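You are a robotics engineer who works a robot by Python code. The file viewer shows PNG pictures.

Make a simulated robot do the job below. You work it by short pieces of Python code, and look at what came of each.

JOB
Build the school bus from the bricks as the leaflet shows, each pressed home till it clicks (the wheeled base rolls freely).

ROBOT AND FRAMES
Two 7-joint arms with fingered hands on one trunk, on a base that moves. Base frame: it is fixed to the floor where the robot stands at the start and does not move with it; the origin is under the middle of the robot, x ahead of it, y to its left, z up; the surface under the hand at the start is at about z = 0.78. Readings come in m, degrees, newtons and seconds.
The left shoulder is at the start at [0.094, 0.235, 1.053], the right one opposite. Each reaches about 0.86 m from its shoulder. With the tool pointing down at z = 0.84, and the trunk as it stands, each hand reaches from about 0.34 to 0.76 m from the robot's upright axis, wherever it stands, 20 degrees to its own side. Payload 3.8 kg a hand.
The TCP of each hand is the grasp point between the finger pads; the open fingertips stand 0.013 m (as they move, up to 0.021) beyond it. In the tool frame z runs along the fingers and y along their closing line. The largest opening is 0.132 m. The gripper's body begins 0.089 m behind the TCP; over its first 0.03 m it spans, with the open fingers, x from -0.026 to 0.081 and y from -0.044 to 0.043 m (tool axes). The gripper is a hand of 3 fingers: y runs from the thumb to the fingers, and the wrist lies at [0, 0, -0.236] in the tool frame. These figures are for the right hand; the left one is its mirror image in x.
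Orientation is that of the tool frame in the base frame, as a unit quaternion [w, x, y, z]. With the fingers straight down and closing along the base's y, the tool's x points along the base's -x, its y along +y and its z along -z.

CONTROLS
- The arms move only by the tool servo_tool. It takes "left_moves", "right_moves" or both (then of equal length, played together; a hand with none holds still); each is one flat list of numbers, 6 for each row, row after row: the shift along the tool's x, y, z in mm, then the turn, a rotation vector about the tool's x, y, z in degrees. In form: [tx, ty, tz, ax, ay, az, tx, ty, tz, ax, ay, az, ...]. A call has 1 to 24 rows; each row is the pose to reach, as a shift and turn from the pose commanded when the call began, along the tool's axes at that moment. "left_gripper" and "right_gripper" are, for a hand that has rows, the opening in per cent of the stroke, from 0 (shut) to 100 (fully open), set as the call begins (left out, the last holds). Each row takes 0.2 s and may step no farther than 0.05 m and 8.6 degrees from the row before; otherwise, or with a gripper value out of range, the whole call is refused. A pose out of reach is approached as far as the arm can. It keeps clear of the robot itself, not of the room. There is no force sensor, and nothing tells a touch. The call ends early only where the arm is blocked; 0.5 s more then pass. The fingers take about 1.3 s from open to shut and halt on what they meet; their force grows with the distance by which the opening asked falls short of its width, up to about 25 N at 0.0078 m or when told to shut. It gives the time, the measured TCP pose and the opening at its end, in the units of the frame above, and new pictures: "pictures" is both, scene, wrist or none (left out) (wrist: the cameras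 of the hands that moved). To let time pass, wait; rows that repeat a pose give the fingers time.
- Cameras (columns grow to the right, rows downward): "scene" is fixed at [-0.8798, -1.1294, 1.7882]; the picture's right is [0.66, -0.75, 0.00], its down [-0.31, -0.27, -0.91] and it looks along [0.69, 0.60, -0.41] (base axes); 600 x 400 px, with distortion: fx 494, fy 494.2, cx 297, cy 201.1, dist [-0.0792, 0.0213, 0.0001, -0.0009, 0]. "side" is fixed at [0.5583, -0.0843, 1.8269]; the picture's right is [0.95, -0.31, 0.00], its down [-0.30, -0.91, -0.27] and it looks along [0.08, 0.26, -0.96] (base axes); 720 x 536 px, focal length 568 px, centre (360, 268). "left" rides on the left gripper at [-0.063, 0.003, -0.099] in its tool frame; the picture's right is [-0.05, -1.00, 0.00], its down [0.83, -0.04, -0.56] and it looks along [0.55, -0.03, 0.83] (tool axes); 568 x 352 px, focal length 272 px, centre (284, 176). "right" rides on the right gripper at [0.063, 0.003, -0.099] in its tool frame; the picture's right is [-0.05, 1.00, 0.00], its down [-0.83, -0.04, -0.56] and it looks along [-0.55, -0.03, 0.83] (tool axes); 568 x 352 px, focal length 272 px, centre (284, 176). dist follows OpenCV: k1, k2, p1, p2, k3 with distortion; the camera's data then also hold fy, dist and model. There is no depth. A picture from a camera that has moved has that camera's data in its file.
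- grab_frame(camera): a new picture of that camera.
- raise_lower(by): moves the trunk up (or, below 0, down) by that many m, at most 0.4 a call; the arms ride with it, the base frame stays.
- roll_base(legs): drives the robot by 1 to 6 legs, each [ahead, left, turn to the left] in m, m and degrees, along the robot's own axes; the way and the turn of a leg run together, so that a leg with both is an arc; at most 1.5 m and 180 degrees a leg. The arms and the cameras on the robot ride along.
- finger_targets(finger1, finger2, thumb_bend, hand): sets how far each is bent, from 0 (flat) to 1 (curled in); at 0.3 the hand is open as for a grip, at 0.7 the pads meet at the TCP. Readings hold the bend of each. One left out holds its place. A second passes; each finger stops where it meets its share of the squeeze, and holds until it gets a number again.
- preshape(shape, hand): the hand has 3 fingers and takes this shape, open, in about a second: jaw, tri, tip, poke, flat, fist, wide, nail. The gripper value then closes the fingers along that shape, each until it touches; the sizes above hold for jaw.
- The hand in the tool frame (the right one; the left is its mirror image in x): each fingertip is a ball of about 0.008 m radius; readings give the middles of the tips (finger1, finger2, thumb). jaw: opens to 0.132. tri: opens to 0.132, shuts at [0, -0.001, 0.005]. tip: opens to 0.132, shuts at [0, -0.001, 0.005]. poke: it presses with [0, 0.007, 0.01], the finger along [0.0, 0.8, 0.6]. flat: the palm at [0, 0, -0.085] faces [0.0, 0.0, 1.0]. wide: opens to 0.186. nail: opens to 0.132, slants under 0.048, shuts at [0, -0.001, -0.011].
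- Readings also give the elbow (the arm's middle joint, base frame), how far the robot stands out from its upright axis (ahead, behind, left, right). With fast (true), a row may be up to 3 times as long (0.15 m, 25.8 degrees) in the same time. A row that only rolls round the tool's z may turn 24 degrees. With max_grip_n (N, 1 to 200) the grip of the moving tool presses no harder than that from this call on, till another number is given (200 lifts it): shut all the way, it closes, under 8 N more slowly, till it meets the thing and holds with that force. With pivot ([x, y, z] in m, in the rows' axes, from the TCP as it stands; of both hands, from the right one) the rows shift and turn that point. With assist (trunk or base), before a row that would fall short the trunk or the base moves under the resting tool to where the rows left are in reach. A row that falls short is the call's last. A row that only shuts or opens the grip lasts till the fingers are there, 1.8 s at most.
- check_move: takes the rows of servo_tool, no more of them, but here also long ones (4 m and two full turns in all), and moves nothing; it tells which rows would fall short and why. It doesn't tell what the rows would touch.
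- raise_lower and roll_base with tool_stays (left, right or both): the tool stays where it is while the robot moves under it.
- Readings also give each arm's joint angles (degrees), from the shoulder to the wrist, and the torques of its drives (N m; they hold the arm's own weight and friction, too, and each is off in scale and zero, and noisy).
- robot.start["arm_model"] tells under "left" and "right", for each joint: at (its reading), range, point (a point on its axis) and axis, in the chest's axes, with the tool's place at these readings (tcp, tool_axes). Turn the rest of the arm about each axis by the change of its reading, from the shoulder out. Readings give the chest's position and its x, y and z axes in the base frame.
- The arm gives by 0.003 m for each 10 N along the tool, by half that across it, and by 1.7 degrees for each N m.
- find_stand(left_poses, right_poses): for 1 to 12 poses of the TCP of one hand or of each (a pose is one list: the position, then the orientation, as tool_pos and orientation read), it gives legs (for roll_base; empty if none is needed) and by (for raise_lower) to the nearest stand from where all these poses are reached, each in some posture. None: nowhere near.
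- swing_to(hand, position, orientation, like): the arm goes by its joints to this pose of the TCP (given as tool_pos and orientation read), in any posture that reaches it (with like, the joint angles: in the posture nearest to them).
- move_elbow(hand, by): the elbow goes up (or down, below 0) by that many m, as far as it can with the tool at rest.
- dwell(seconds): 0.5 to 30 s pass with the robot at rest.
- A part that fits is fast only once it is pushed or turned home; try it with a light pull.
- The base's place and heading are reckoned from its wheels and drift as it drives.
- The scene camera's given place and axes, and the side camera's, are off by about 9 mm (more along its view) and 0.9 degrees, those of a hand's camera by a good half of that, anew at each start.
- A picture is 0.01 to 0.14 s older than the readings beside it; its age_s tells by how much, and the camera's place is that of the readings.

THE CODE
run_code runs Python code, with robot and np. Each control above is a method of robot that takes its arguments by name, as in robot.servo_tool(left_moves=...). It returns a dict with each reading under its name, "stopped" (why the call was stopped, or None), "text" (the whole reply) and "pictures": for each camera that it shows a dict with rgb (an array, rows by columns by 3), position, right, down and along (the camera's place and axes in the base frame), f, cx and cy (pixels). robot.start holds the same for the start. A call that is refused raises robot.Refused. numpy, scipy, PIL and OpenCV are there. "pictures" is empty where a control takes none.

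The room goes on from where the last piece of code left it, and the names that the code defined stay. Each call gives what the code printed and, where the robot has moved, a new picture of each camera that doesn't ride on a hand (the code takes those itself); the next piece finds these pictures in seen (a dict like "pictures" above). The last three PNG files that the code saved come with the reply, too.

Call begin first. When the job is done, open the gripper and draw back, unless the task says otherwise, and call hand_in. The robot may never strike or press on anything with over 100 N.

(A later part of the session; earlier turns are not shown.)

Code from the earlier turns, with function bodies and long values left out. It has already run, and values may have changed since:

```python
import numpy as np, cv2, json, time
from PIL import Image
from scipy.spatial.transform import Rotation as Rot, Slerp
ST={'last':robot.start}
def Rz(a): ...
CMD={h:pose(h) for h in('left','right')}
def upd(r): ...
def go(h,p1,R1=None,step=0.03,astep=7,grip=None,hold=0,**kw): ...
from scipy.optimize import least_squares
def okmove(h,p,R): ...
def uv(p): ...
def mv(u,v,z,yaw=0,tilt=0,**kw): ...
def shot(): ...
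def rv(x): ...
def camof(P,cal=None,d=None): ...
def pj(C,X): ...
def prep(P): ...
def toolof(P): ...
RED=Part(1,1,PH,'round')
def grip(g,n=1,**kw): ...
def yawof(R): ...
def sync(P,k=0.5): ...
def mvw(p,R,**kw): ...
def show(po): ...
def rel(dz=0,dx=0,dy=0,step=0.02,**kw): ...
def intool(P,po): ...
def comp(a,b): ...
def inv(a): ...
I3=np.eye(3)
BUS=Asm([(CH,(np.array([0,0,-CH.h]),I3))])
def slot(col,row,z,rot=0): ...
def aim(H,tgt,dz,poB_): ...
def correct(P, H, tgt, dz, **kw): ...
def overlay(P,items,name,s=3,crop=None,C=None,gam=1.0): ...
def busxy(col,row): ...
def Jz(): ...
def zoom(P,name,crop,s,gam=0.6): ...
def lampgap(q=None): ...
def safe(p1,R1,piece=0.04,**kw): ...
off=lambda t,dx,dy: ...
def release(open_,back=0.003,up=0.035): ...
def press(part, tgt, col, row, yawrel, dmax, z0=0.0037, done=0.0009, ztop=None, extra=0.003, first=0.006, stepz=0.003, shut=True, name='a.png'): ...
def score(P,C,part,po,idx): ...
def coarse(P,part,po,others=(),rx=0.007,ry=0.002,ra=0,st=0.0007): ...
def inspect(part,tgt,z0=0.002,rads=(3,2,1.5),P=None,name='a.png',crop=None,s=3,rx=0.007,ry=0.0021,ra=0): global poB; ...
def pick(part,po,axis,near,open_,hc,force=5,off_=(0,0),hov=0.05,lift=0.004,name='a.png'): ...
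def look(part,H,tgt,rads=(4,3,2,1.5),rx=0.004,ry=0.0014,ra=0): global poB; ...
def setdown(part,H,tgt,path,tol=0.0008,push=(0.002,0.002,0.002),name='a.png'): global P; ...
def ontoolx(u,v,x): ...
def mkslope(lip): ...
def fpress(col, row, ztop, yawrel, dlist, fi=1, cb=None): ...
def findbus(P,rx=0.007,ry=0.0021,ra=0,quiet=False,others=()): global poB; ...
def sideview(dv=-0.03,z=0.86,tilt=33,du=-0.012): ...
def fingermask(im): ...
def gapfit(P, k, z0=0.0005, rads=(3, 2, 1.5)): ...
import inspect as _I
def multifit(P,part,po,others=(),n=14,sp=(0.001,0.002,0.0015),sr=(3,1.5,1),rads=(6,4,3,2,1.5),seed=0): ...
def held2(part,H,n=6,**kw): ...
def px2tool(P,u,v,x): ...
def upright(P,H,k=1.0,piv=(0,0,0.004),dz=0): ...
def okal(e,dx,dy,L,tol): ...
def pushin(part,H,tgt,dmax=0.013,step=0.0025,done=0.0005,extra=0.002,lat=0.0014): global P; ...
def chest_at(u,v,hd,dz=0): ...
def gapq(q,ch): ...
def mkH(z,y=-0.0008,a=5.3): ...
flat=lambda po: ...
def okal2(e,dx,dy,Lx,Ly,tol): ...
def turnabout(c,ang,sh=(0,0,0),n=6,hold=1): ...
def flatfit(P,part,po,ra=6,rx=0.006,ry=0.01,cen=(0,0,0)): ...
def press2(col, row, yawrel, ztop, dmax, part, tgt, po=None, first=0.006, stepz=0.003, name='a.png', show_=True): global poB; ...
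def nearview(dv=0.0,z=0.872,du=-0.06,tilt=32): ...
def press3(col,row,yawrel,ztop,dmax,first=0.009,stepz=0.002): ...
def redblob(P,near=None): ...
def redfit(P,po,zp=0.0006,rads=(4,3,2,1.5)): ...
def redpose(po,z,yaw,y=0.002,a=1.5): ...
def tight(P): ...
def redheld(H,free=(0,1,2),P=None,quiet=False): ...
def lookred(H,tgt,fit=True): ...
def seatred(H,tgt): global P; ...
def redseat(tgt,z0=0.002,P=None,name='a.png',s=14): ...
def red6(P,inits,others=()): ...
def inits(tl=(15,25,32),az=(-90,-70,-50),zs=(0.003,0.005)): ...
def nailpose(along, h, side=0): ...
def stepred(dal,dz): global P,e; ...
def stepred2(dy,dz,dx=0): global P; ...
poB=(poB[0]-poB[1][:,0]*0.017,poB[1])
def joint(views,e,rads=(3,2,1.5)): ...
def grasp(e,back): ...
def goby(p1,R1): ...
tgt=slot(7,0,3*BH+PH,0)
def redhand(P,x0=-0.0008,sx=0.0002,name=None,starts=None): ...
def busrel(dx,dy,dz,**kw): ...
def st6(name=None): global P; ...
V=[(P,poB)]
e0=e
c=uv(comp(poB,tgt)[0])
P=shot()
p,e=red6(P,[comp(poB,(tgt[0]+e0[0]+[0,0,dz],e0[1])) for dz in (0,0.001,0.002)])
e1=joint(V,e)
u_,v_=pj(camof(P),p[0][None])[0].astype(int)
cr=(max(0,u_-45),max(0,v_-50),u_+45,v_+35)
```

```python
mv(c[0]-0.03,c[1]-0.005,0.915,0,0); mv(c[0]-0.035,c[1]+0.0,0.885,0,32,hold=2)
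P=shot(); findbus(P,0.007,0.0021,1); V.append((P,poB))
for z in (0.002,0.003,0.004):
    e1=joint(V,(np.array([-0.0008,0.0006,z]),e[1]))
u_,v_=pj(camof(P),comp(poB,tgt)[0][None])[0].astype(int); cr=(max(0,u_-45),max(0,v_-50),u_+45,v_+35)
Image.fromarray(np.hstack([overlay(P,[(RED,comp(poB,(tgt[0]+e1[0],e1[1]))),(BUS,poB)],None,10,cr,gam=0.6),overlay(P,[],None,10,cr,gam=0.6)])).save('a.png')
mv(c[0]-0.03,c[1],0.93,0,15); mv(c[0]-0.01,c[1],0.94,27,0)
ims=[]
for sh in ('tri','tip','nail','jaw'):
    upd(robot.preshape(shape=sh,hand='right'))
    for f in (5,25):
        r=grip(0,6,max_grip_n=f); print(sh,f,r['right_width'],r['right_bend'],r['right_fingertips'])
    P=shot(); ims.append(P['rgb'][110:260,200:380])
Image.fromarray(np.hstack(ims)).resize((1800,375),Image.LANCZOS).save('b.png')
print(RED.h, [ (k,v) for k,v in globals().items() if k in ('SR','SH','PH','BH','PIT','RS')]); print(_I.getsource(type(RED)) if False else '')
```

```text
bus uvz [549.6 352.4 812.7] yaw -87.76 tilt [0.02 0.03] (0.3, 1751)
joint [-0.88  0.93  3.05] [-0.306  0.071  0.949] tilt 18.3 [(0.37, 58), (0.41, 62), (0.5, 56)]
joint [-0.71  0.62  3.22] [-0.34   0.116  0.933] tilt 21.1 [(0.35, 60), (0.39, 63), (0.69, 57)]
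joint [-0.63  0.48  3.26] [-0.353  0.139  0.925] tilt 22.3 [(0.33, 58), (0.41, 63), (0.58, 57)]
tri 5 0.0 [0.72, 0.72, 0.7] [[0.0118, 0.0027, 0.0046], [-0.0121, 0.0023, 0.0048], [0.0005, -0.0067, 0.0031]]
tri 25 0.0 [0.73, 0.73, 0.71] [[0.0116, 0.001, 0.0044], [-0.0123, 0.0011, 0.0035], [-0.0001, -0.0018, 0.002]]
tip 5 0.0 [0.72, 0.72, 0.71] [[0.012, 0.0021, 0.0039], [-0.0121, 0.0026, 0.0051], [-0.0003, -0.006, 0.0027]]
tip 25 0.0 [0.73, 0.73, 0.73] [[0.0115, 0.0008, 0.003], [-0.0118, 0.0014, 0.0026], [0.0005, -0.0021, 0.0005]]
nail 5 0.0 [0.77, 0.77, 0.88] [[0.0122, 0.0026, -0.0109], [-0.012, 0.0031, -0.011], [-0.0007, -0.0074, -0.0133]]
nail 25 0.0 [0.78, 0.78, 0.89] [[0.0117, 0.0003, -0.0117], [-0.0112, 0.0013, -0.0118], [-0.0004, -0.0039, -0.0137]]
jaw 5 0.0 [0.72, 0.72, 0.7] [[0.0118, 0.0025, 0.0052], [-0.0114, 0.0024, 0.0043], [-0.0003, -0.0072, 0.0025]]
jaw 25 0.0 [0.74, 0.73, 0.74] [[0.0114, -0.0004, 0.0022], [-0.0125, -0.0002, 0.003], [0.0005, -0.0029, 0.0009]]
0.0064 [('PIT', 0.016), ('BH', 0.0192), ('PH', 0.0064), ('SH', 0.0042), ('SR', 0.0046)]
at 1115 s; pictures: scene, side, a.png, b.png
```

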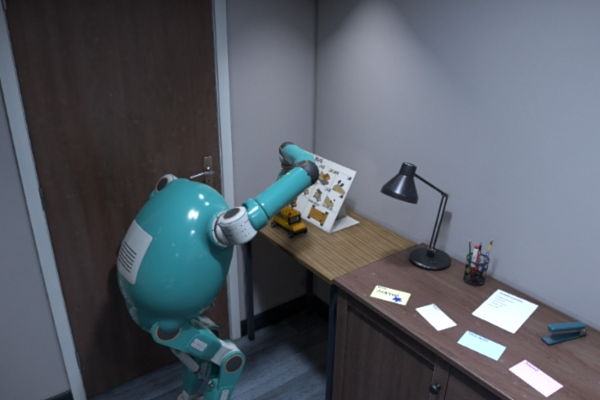

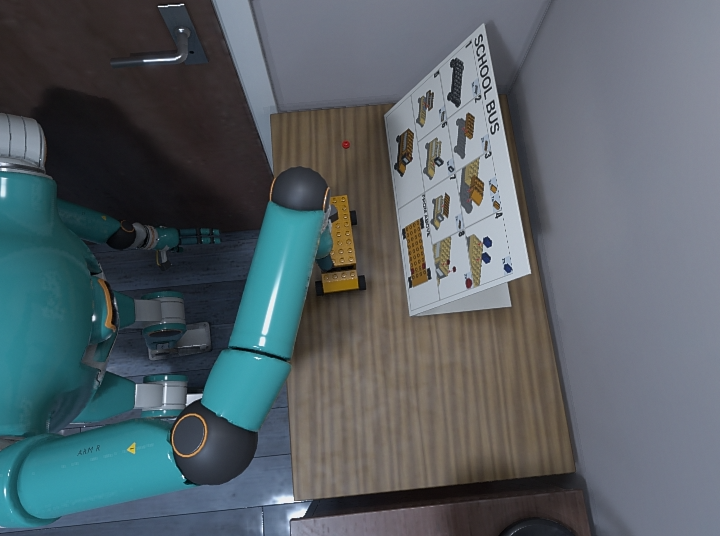

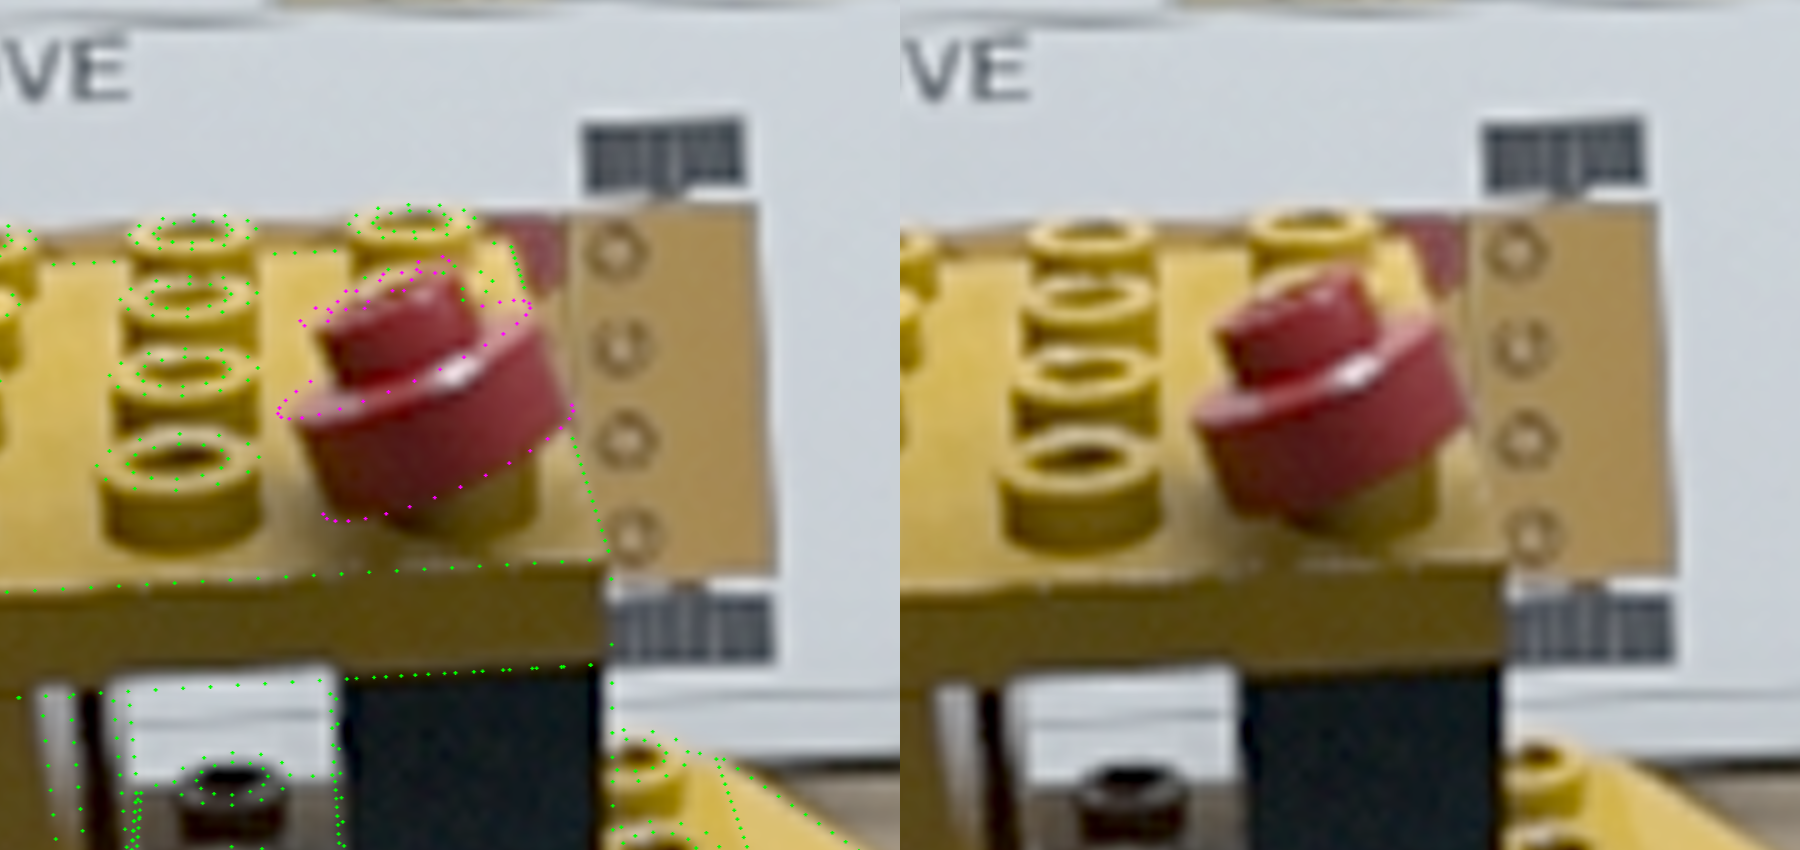

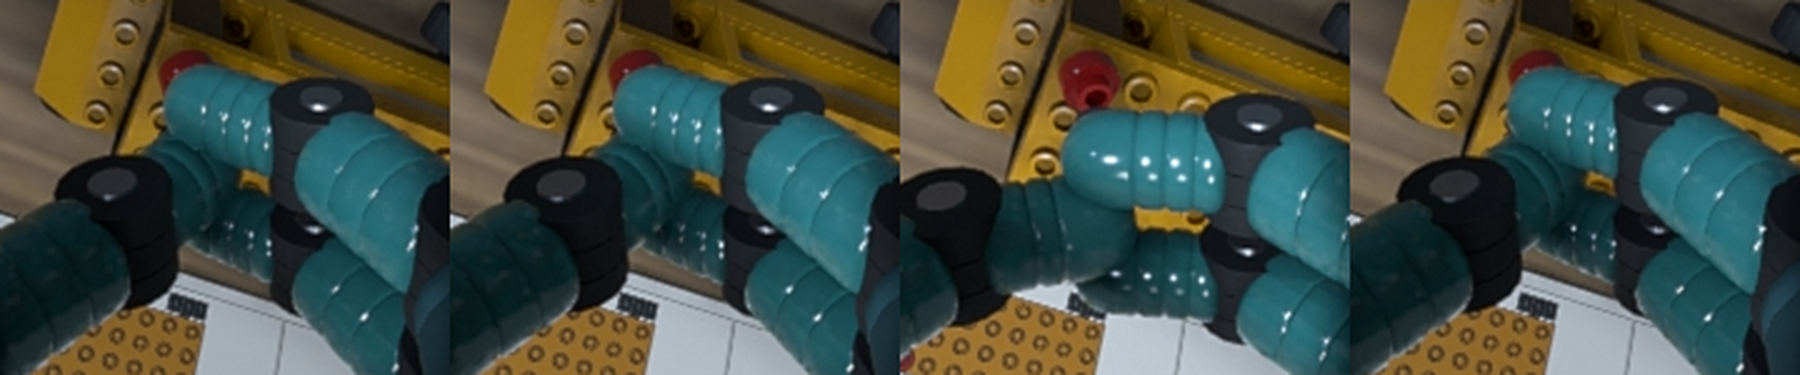

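```python
e1=(np.array([-0.00066,0.00052,0.0032]),rv(np.cross([0,0,1],[-0.35,0.13,0])/np.linalg.norm([-0.35,0.13])*np.radians(21.8)))
HC=mkH(0.0177,0.0024,3.4); HC=(HC[0]+[-0.00085,0,0],HC[1])
def cagepose(e,back,az=None):
    up=e[1][:,2]; a0=np.degrees(np.arctan2(up[1],up[0])); t=np.arccos(min(1,up[2])); d=np.array([np.cos(np.radians(a0)),np.sin(np.radians(a0)),0])
    Rr=rv(np.cross([0,0,1],d)*t)@Rz((a0 if az is None else az)-90)
    w=comp((poB[0],Rz(yawof(poB[1]))),(tgt[0]+e[0]+Rr[:,2]*back,Rr)); return comp(w,inv(HC))
poB=(np.r_[poB[0][:2],0.8114],poB[1])
p1,R1=cagepose(e1,0.03); print(uv(p1),R1.round(2),okmove('right',p1,R1),okmove('right',*cagepose(e1,0)))
grip(30,2,max_grip_n=3)
safe(p1+[0,0,0.015],R1); mvw(*cagepose(e1,0.02),hold=2)
P=shot(); sync(P,0.7); findbus(P)
p,e=red6(P,[comp(poB,(tgt[0]+e1[0],e1[1]))])
Image.fromarray(overlay(P,[(RED,comp(poB,(tgt[0]+e1[0],e1[1]))),(BUS,poB)],None,6,(180,90,400,250),gam=0.6)).save('a.png'); print(ST['last']['right_fingertips'])
```

```text
[0.5314 0.3262 0.924 ] [[-0.86  0.49 -0.16]
 [ 0.51  0.81 -0.27]
 [ 0.   -0.32 -0.95]] True True
at [0.5324 0.3263 0.9391] elbow [0.3748 0.1584 1.1576] gap 0.317 [142.0, 9.4, -99.0, 40.6, 118.8, -105.5, -13.9]
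bus uvz [550.4 353.5 812.1] yaw -87.66 tilt [0.09 0.06] (0.23, 1313)
rel [-0.41  0.31  2.72] up [-0.325  0.114  0.939] tilt 20.1 (0.21, 65) 32.3
[[0.0118, 0.0267, 0.0055], [-0.0127, 0.0281, 0.0047], [-0.0001, -0.0294, 0.0041]]
at 1118 s; pictures: scene, side, a.png
```

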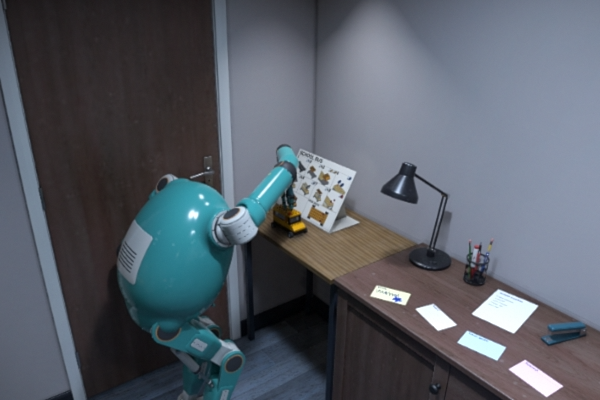

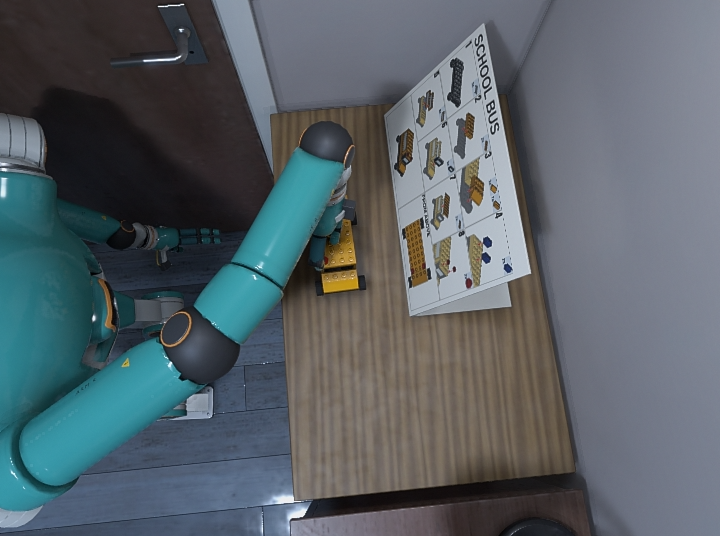

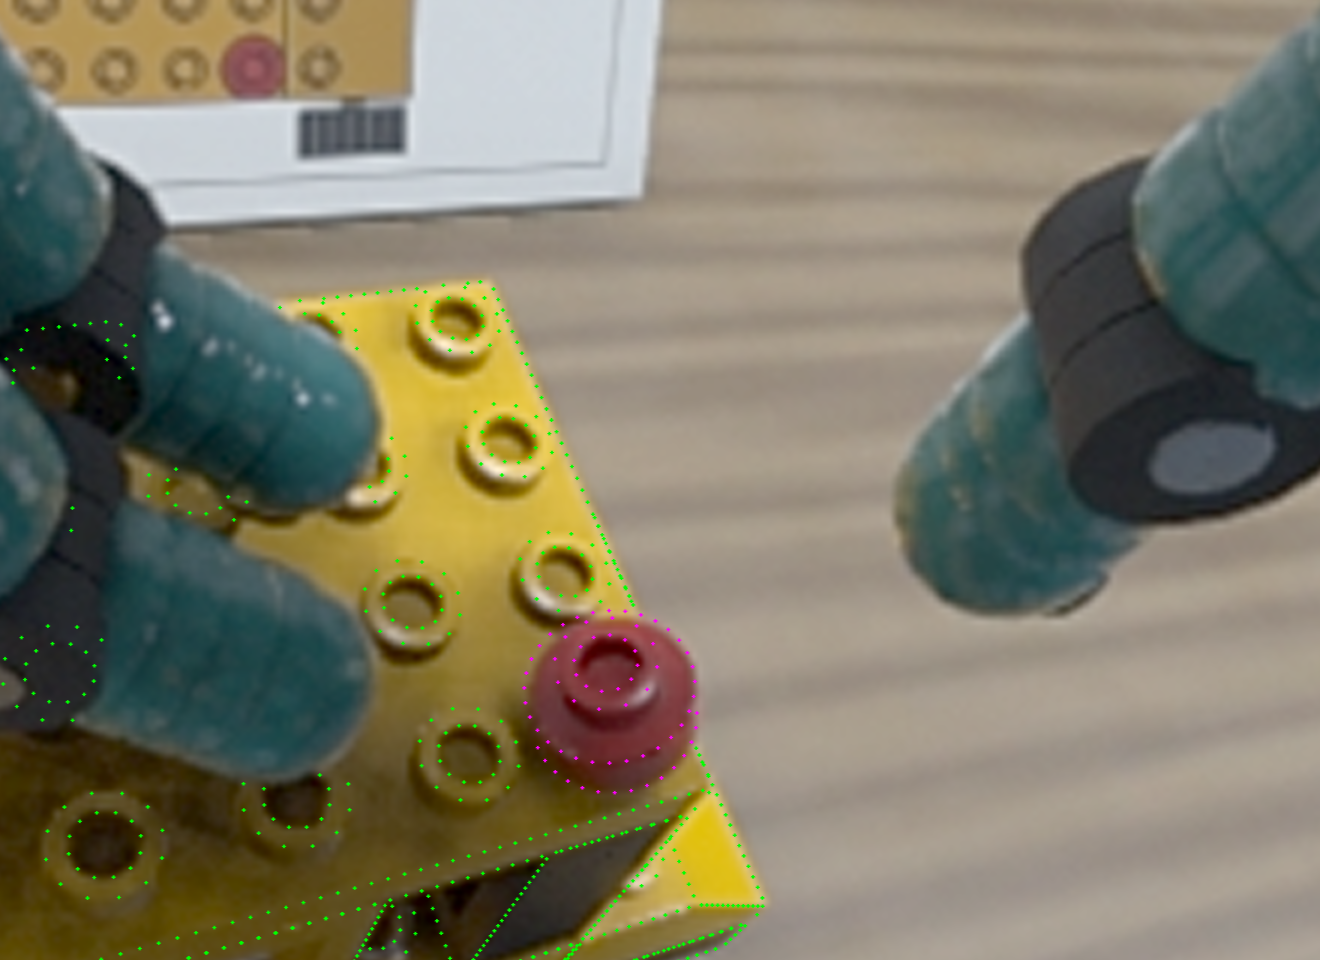

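```python
e1=(np.array([-0.00055,0.00042,0.003]),rv(np.cross([0,0,1],[-0.34,0.125,0])/np.linalg.norm([-0.34,0.125])*np.radians(21)))
def cagelook(e,name=None):
    global P
    P=shot(); lp=lambda:comp(poB,(tgt[0]+e[0],e[1])); findbus(P,0.003,0.0014,quiet=True,others=[(RED,lp())])
    h=intool(P,lp()); print('lamp in tool - cage',((h[0]-HC[0])*1000).round(2),'bus',show(poB),'give %.1f'%((toolof(P)[0][2]-CMD['right'][0][2])*1000),ST['last']['right_width'],(np.array(ST['last']['right_fingertips'])*1000).ravel())
    if name:
        u_,v_=pj(camof(P),lp()[0][None])[0].astype(int); cr=(max(0,u_-45),max(0,v_-50),u_+45,v_+35)
        Image.fromarray(np.hstack([overlay(P,[(RED,lp()),(BUS,poB)],None,10,cr,gam=0.55),overlay(P,[],None,10,cr,gam=0.55)])).save(name)
    return h
r=grip(2.5,5,max_grip_n=8); cagelook(e1)
goby(*cagepose(e1,0.010)); cagelook(e1,'a.png')
goby(*cagepose(e1,0.006)); cagelook(e1,'b.png')
```

```text
lamp in tool - cage [ 1.   -0.55 19.94] bus uvz [550.4 353.5 812.1] yaw -87.65 tilt [0.1  0.08] give 0.0 0.0035 [ 12.8   9.7   5.2 -11.4   8.9   5.2  -0.6  -9.9   4.5]
lamp in tool - cage [ 0.06 -0.92  9.46] bus uvz [549.4 352.9 812. ] yaw -87.55 tilt [0.15 0.02] give -0.5 0.0035 [ 12.8   9.7   5.2 -12.4   9.9   5.2  -0.4 -11.1   4.2]
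lamp in tool - cage [-0.98 -0.11  5.91] bus uvz [549.7 353.9 811.8] yaw -87.66 tilt [0.08 0.07] give -0.7 0.0035 [ 12.8   9.7   5.2 -12.4   9.9   5.2  -0.4 -11.1   4.2]
at 1123 s; pictures: scene, side, a.png, b.png
```

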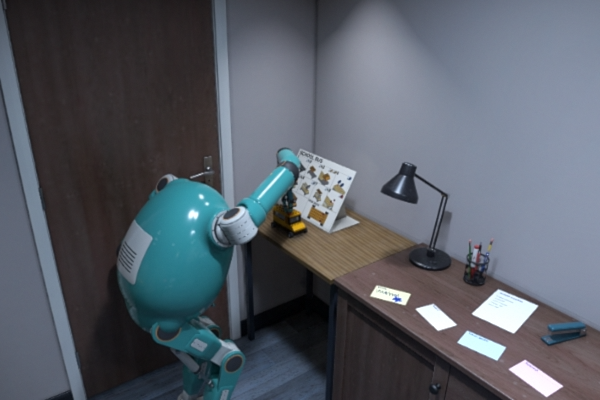

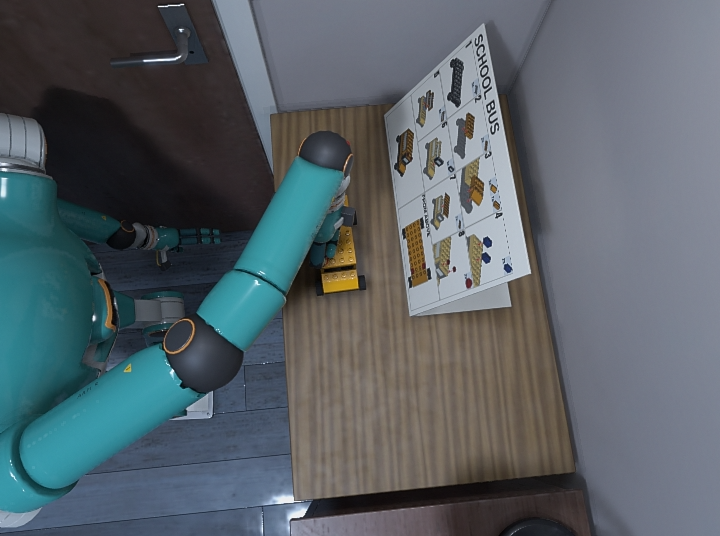

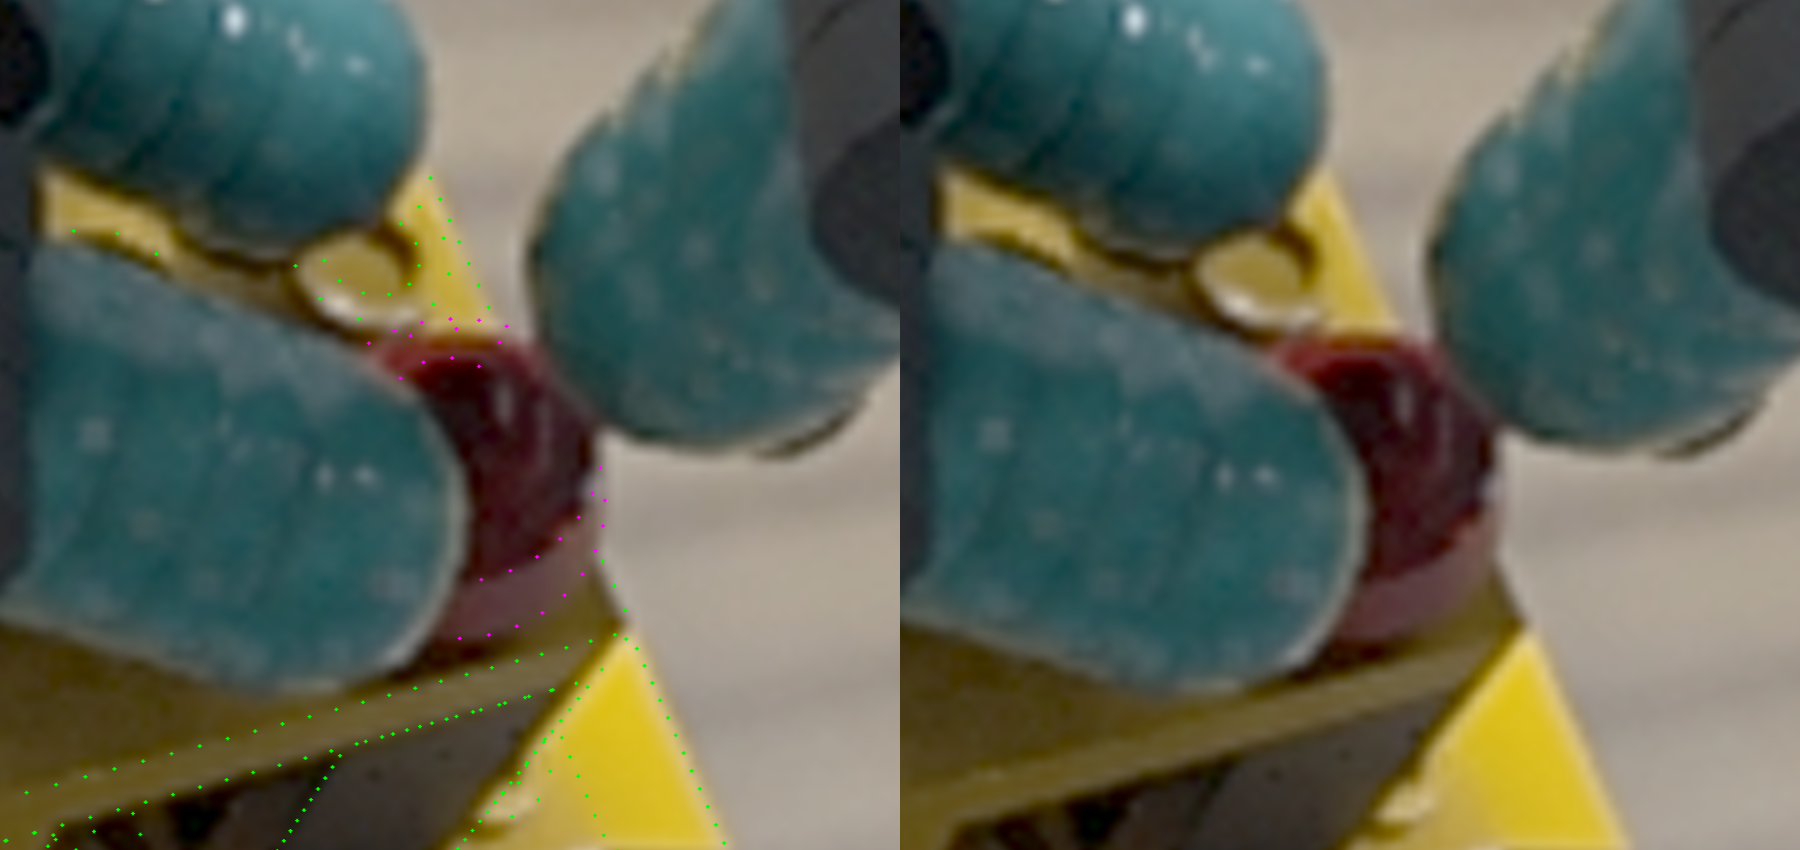

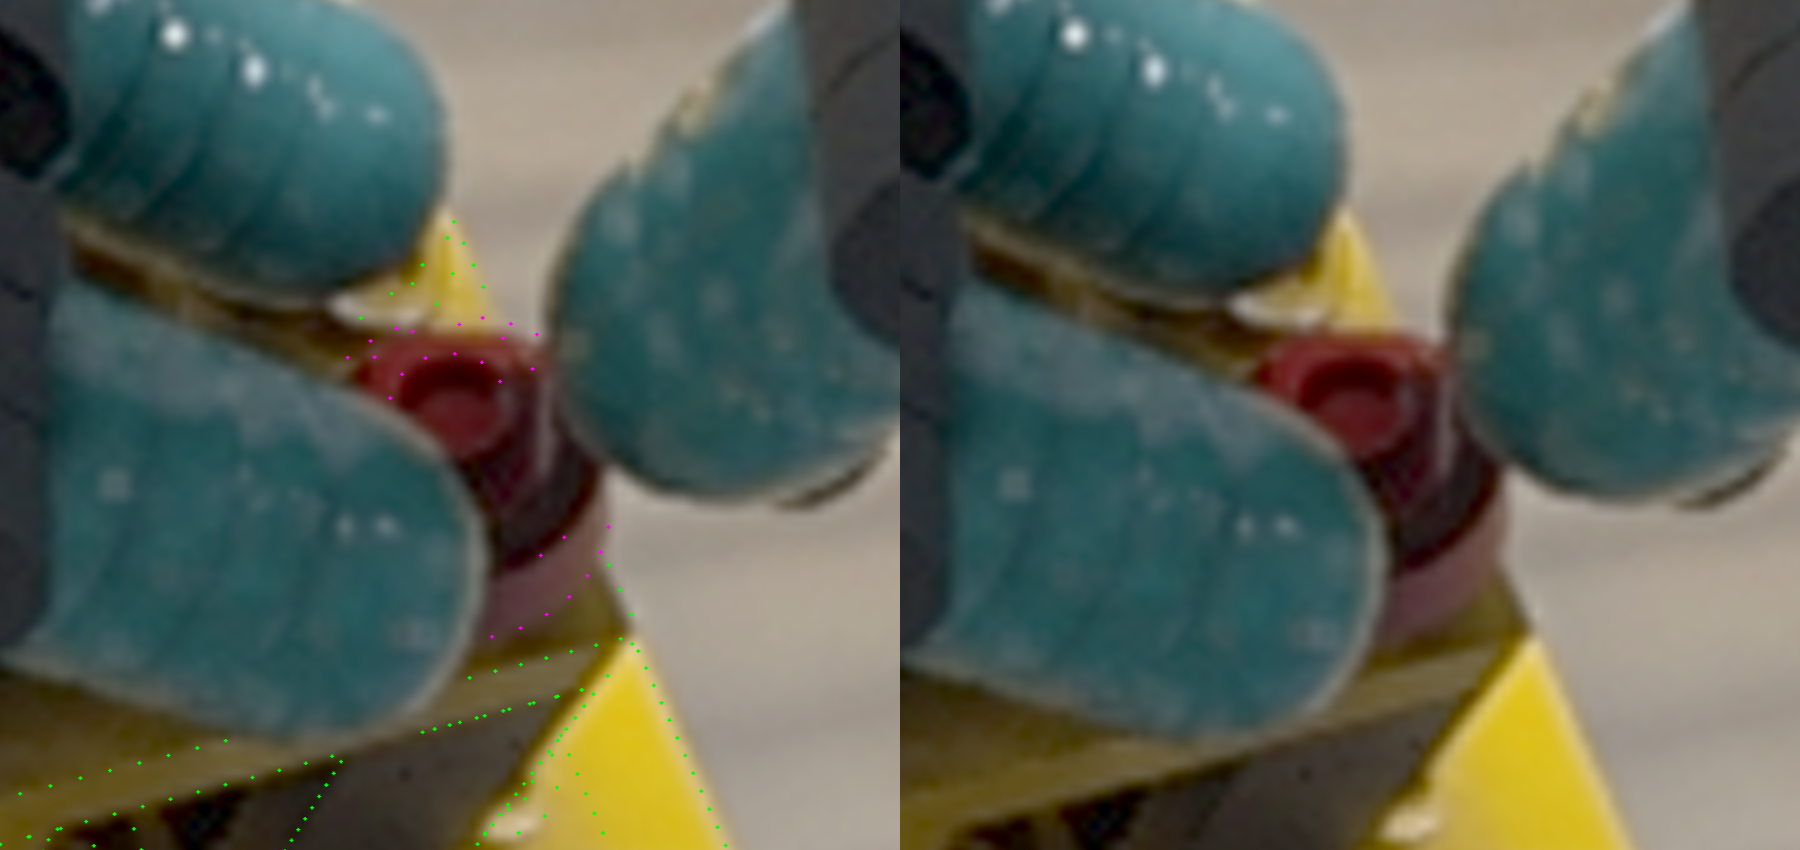

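```python
def tipsil(P,tips,r=0.008,n=40):
    C=camof(P); tp,tR=toolof(P); out=[]
    for t in tips:
        c=tp+tR@t; d=c-C[0] if isinstance(C,(tuple,list)) else None
        L=np.linalg.norm(d); d/=L; a=np.cross(d,[0,0,1.]); a/=np.linalg.norm(a); b=np.cross(d,a)
        th=np.linspace(0,2*np.pi,n,endpoint=False); rr=r*np.sqrt(1-(r/L)**2)
        out.append(pj(C,c-d*r*r/L+rr*(np.outer(np.cos(th),a)+np.outer(np.sin(th),b))))
    return out
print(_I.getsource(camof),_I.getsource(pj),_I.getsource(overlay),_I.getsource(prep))
tips=np.array([[12.2,9.7,5.1],[-12.2,9.7,5.1],[0,-10.7,4.2]])/1000+[-0.00085,-0.00055,0]
try:
    S=tipsil(P,tips); s=10; cr=(235,115,335,215)
    im=Image.fromarray(overlay(P,[],None,s,cr,gam=0.55)); from PIL import ImageDraw; dr=ImageDraw.Draw(im)
    for q in S:
        for u_,v_ in q:
            x_,y_=(u_-cr[0]+0.5)*s,(v_-cr[1]+0.5)*s; dr.ellipse([x_-2,y_-2,x_+2,y_+2],fill=(255,0,0))
    im.save('a.png')
except Exception as ex: print('ERR',ex)
```

```text
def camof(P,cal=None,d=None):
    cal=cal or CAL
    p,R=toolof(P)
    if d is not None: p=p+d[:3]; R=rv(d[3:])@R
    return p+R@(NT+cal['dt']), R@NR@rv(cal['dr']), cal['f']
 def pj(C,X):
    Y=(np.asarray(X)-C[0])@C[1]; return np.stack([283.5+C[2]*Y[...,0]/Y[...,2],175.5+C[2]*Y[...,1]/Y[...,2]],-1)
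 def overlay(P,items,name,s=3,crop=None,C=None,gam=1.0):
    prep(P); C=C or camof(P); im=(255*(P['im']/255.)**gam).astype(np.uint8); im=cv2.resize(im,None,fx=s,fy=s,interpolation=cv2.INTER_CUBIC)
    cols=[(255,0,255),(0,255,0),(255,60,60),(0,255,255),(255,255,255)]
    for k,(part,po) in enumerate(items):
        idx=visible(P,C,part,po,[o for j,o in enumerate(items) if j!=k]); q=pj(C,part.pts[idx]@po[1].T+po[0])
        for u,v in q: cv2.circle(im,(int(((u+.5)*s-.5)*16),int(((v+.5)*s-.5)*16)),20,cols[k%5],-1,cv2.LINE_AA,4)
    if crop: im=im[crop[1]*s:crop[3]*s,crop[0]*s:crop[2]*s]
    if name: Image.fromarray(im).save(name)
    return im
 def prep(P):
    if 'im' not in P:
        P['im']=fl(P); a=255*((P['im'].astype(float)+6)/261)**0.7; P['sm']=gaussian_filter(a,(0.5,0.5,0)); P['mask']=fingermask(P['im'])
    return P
at 1123 s; pictures: a.png
```

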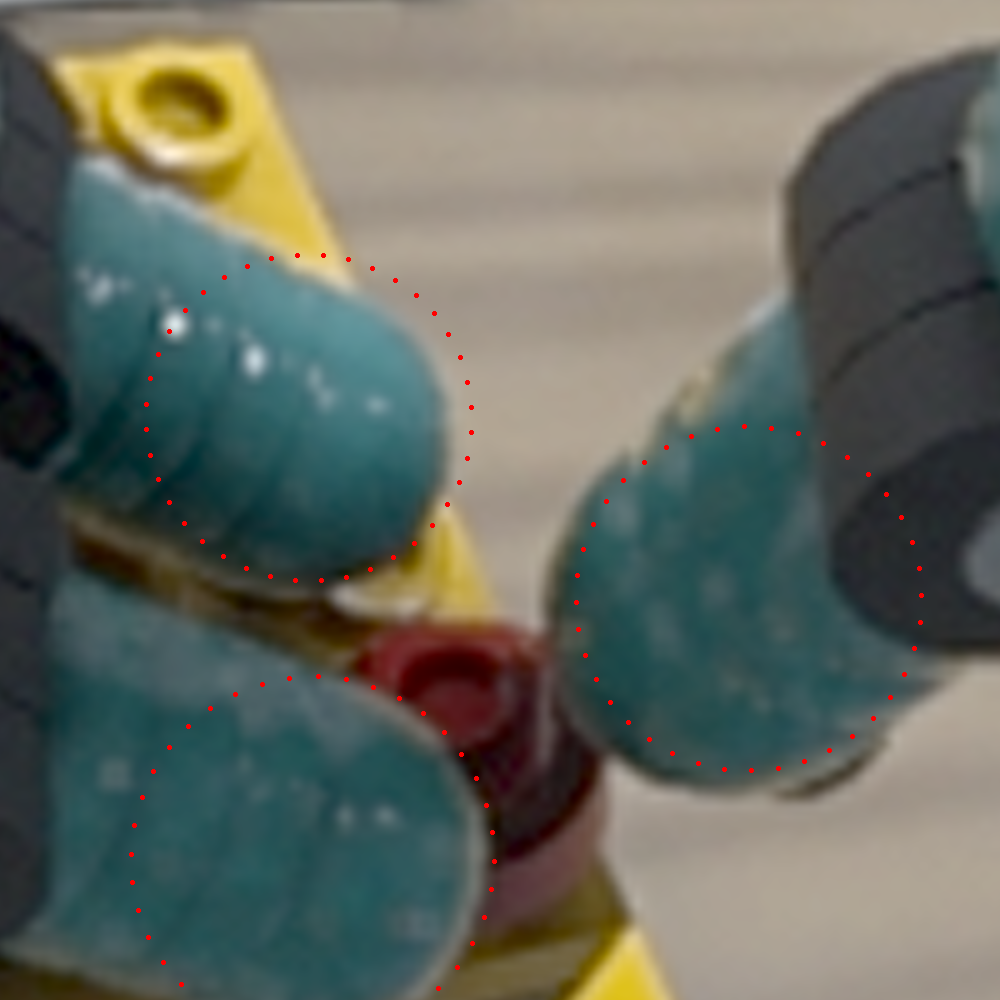

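```python
RF,RTH=7.9,8.7
def jawtips(w): return np.array([[11.85,7.95+w/2,5.1],[-12.55,7.95+w/2,5.1],[-0.35,-8.45-w/2,4.2]])
RADS=np.array([RF,RF,RTH])
def near_cyl(p,r,z0,z1):
    q=p.copy(); rr=np.hypot(p[0],p[1]); q[:2]*=min(1,r/rr); q[2]=np.clip(p[2],z0,z1); return q
def near_lamp(p,L):
    pl=(p-L[0])@L[1]; c=[near_cyl(pl,7.8,0,6.4),near_cyl(pl,4.6,6.4,10.8)]; q=min(c,key=lambda q:np.linalg.norm(q-pl)); return L[0]+L[1]@q
def roofclr(p,r,sy=1):
    d=[np.linalg.norm(p-(near_cyl(p-o,4.6,0,4.4)+o)) for o in [np.array([-16.*i,16.*j*sy,0]) for i in range(3) for j in range(3) if i+j>0]]
    lo,hi=np.array([-120,-7.9 if sy>0 else -56,-30]),np.array([7.9,56 if sy>0 else 7.9,0]); d.append(np.linalg.norm(p-np.clip(p,lo,hi))); return min(d)-r
def handR(az,pitch,roll=0):
    # az: direction thumb->fingers; pitch>0: fingers' side up; roll>0: finger2's side up
    R0=np.array([[0,1,0],[1,0,0],[0,0,-1.]]).T   # x->+y, y->+x
    R0=np.stack([[0,1,0],[1,0,0],[0,0,-1.]],1)
    return Rz(az)@rv([0,-np.radians(pitch),0])@rv([-np.radians(roll),0,0])@R0
def solvegrip(L,R,zf,show_=True,sy=1,fi=(0,1)):
    def f(x):
        t=x[:3]+jawtips(x[3])@R.T
        return np.r_[[np.linalg.norm(p-near_lamp(p,L))-r for p,r in zip(t,RADS)],t[list(fi),2].mean()-zf]
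    s=least_squares(f,np.r_[L[0]+L[1][:,2]*8+[0,0,8],8.]); x=s.x; t=x[:3]+jawtips(x[3])@R.T
    c=np.array([near_lamp(p,L) for p in t]); n=np.cross(c[1]-c[0],c[2]-c[0]); n/=np.linalg.norm(n); n*=np.sign(n[2])
    if show_:
        t2=x[:3]+jawtips(x[3]+3)@R.T
        print('w %.1f'%x[3],'tcp',x[:3].round(1),'cost %.2f'%s.cost,'angles',np.degrees(np.arcsin(((t-c)/RADS[:,None])@n)).round(0),'z in lamp',((t-L[0])@L[1])[:,2].round(1),'roof clr',np.round([roofclr(p,r,sy) for p,r in zip(t,RADS)],1),np.round([roofclr(p,r,sy) for p,r in zip(t2,RADS)],1))
    return x,t
print(np.linalg.det(handR(0,0)),handR(0,10,5).round(2))
L=(e1[0]*1000,e1[1])
for az in (150,160,170):
  for pitch in (-10,-5,0,5):
    for zf in (12.6,):
        print(az,pitch,end=' '); x,t=solvegrip(L,handR(az,pitch),zf)
        tl=(t-L[0])@L[1]; best=max((min(roofclr(Rz(a)@p,r) for p,r in zip(tl,RADS)),a) for a in range(0,70,3)); print('      home clearance %.1f at extra yaw %d'%best)
```

```text
1.0 [[ 0.02  0.98  0.17]
 [ 1.    0.   -0.09]
 [-0.09  0.17 -0.98]]
150 -10 w 4.8 tcp [-0.3  0.  19.4] cost 0.00 angles [55. 39. 18.] z in lamp [12.9 11.4  9. ] roof clr [0.4 0.3 8.6] [0. 0. 9.]
      home clearance 0.4 at extra yaw 63
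150 -5 w 5.6 tcp [ 0.5 -0.4 18.6] cost 0.00 angles [55. 39.  4.] z in lamp [12.9 11.4  7. ] roof clr [0.4 0.3 7. ] [0.2 0.2 7.4]
      home clearance 0.4 at extra yaw 45
150 0 w 6.2 tcp [ 1.2 -0.8 17.7] cost 0.00 angles [51. 36.  8.] z in lamp [12.9 11.4  5. ] roof clr [0.4 0.3 5.2] [0.3 0.3 5.6]
      home clearance 0.4 at extra yaw 45
150 5 w 7.0 tcp [ 1.9 -1.2 16.7] cost 0.00 angles [45. 30. 19.] z in lamp [12.9 11.4  2.8] roof clr [0.4 0.3 3.5] [0.4 0.4 3.9]
      home clearance -0.1 at extra yaw 42
160 -10 w 4.9 tcp [-0.3 -0.  19.4] cost 0.00 angles [47. 47. 17.] z in lamp [12.2 12.2  9. ] roof clr [1.2 0.3 8.7] [0.6 0.2 9.2]
      home clearance 1.4 at extra yaw 36
160 -5 w 5.7 tcp [ 0.5 -0.4 18.6] cost 0.00 angles [47. 47.  4.] z in lamp [12.2 12.2  7. ] roof clr [1.2 0.3 7.1] [0.7 0.3 7.7]
      home clearance 1.4 at extra yaw 36
160 0 w 6.3 tcp [ 1.3 -0.6 17.7] cost 0.00 angles [44. 44.  8.] z in lamp [12.2 12.2  4.9] roof clr [1.2 0.3 5.5] [0.8 0.5 6. ]
      home clearance 0.8 at extra yaw 33
160 5 w 7.0 tcp [ 2.  -0.9 16.7] cost 0.00 angles [37. 38. 19.] z in lamp [12.2 12.2  2.7] roof clr [1.2 0.3 3.8] [0.9 0.6 4.4]
      home clearance 0.3 at extra yaw 24
170 -10 w 4.8 tcp [-0.2 -0.1 19.4] cost 0.00 angles [39. 55. 18.] z in lamp [11.3 12.9  9.1] roof clr [2.6 0.8 8.8] [1.9 0.6 9.3]
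      home clearance 2.4 at extra yaw 36
170 -5 w 5.6 tcp [ 0.7 -0.3 18.6] cost 0.00 angles [39. 55.  4.] z in lamp [11.3 12.9  7. ] roof clr [2.6 0.8 7.3] [2.  0.7 7.9]
      home clearance 2.0 at extra yaw 27
170 0 w 6.2 tcp [ 1.5 -0.4 17.7] cost 0.00 angles [35. 52.  8.] z in lamp [11.3 12.9  5. ] roof clr [2.6 0.8 5.7] [2.1 0.8 6.3]
      home clearance 1.2 at extra yaw 18
170 5 w 7.0 tcp [ 2.2 -0.6 16.7] cost 0.00 angles [30. 45. 19.] z in lamp [11.3 12.9  2.8] roof clr [2.6 0.8 4.1] [2.2 0.9 4.7]
      home clearance 0.3 at extra yaw 12
at 1123 s; pictures: none, as the robot has not moved
```

```python
def evalgrip(L,az,pitch,roll,zf,sy=1):
    R=handR(az,pitch,roll); x,t=solvegrip(L,R,zf,False)
    c=np.array([near_lamp(p,L) for p in t]); n=np.cross(c[1]-c[0],c[2]-c[0]); n/=np.linalg.norm(n); n*=np.sign(n[2])
    ang=np.degrees(np.arcsin(np.clip(((t-c)/RADS[:,None])@n,-1,1))); tl=(t-L[0])@L[1]
    return x,ang,tl,np.array([roofclr(p,r,sy) for p,r in zip(t,RADS)])
res=[]
for az in range(146,176,4):
  for pitch in (-3,0,3,6,9):
    for roll in (0,3,6):
      for zf in (11.3,11.7,12.1,12.5):
        x,ang,tl,cl=evalgrip(L,az,pitch,roll,zf)
        if cl.min()>-0.1: res.append((np.abs(ang).max(),az,pitch,roll,zf,ang.round(0),tl[:,2].round(1),cl.round(1),tl))
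res.sort(key=lambda r:r[0])
for pt in (-3,0,3,6,9):
  for r in [r for r in res if r[2]==pt][:3]:
    best=max((min(roofclr(Rz(a)@p,q) for p,q in zip(r[-1],RADS)),a) for a in range(0,70,3)); print(r[1:-1],'home %.1f at %d'%best)
```

```text
(174, -3, 6, 11.3, array([ 27., -10.,  21.]), array([ 8.9, 13.5,  4.9]), array([1.4, 0.7, 5.7])) home 1.2 at 12
(170, -3, 6, 11.3, array([ 29., -12.,  21.]), array([ 9.2, 13.2,  4.9]), array([0.7, 0.9, 5.6])) home 1.2 at 15
(174, -3, 6, 11.7, array([31., -6., 19.]), array([ 9.2, 13.8,  5.3]), array([1.7, 1.1, 6. ])) home 1.4 at 12
(174, 0, 6, 11.3, array([ 24., -13.,  26.]), array([ 8.9, 13.5,  3.6]), array([1.3, 0.7, 4.7])) home 0.6 at 9
(170, 0, 6, 11.3, array([ 26., -15.,  27.]), array([ 9.3, 13.2,  3.5]), array([0.7, 1. , 4.6])) home 0.6 at 15
(174, 0, 6, 11.7, array([ 27., -10.,  25.]), array([ 9.3, 13.8,  4. ]), array([1.6, 1.1, 5. ])) home 0.8 at 9
(174, 3, 6, 12.1, array([27., -9., 28.]), array([ 9.6, 14.1,  3.1]), array([1.9, 1.6, 4.4])) home 0.4 at 9
(170, 3, 6, 12.1, array([ 29., -11.,  29.]), array([ 9.9, 13.8,  3.1]), array([1.2, 1.8, 4.3])) home 0.4 at 15
(174, 3, 6, 11.7, array([ 24., -13.,  30.]), array([ 9.3, 13.8,  2.7]), array([1.6, 1.1, 4.1])) home 0.3 at 9
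(166, 6, 0, 11.7, array([24., 32., 25.]), array([11.2, 12.1,  1.2]), array([ 0.9, -0.1,  3. ])) home -0.0 at 15
(174, 6, 6, 12.5, array([27., -8., 32.]), array([10. , 14.4,  2.2]), array([2.1, 2. , 3.7])) home 0.2 at 9
(174, 6, 3, 12.5, array([ 30., -12.,  32.]), array([10.5, 13.7,  2.2]), array([2.6, 1.5, 3.8])) home 0.2 at 9
(166, 9, 0, 11.7, array([21., 29., 27.]), array([11.2, 12.1, -0.3]), array([ 0.9, -0.1,  2.1])) home -0.1 at 15
(162, 9, 0, 12.1, array([26., 29., 29.]), array([11.8, 12.1,  0.2]), array([ 0.8, -0.1,  2.2])) home -0.1 at 18
(166, 9, 3, 11.3, array([14., 31., 24.]), array([10.3, 12.4, -0.8]), array([0.1, 0.2, 1.8])) home -0.1 at 15
at 1123 s; pictures: none, as the robot has not moved
```

```python
az_,pt_,ro_,zf_=168,-1,3,12.0
x,ang,tl,cl=evalgrip(L,az_,pt_,ro_,zf_); print(x.round(1),ang.round(0),tl.round(1),cl.round(1))
GR=(x[:3]/1000,handR(az_,pt_,ro_))
def slotframe(): return comp((poB[0],Rz(yawof(poB[1]))),(tgt[0],I3))
def gpose(G,dz): return comp(slotframe(),(G[0]+[0,0,dz],G[1]))
def handlook(G,e=None,name=None):
    global P
    P=shot(); lp=lambda:comp(poB,(tgt[0]+e[0],e[1])); findbus(P,0.003,0.0014,quiet=True,others=[(RED,lp())] if e is not None else [])
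    h=comp(inv(comp(poB,(tgt[0],I3))),toolof(P)); d=(h[0]-G[0])*1000
    print('hand err',d.round(2),np.degrees(Rot.from_matrix(h[1]@G[1].T).as_rotvec()).round(1),'bus',(uv(poB[0])*1000).round(1),'%.1f'%yawof(poB[1]),'give %.1f'%((toolof(P)[0][2]-CMD['right'][0][2])*1000),ST['last']['right_width'],(np.array(ST['last']['right_fingertips'])*1000).ravel())
    if name:
        u_,v_=pj(camof(P),comp(poB,tgt)[0][None])[0].astype(int); cr=(max(0,u_-45),max(0,v_-55),u_+45,v_+30)
        Image.fromarray(np.hstack([overlay(P,([(RED,lp())] if e is not None else [])+[(BUS,poB)],None,10,cr,gam=0.55),overlay(P,[],None,10,cr,gam=0.55)])).save(name)
    return d
p0,R0=CMD['right']; go('right',p0-R0[:,2]*0.01,R0,step=0.005)
grip(7.5,2)
print(okmove('right',*gpose(GR,0.012)))
mvw(*gpose(GR,0.014),step=0.01,astep=5,hold=2); handlook(GR,e1)
goby(*gpose(GR,0.008)); handlook(GR,e1)
goby(*gpose(GR,0.004)); handlook(GR,e1,'a.png')
```

```text
[ 1.  -1.1 17.3  6.8] [27. 52.  9.] [[ -8.6 -11.7  10.5]
 [ -2.9  11.9  12.9]
 [ 15.9  -4.4   4.7]] [1.4 0.9 5.5]
True
hand err [-0.79  0.01 13.6 ] [ 0.  -0.2  0. ] bus [549.7 353.5 811.9] -100.2 give -0.3 0.01 [ 12.1  13.7   5.4 -12.   13.    4.9   0.4 -13.5   4. ]
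hand err [ 0.43 -0.72  8.1 ] [-0.  -0.3  0. ] bus [550.  354.2 812. ] -100.2 give -0.0 0.01 [ 12.1  13.7   5.4 -12.   13.    4.9   0.4 -13.5   4. ]
hand err [-0.46  0.01  4.19] [0.3 0.1 0. ] bus [550.2 352.8 811.8] -100.2 give -0.0 0.01 [ 12.1  13.7   5.4 -12.   13.    4.9   0.4 -13.5   4. ]
at 1127 s; pictures: scene, side, a.png
```

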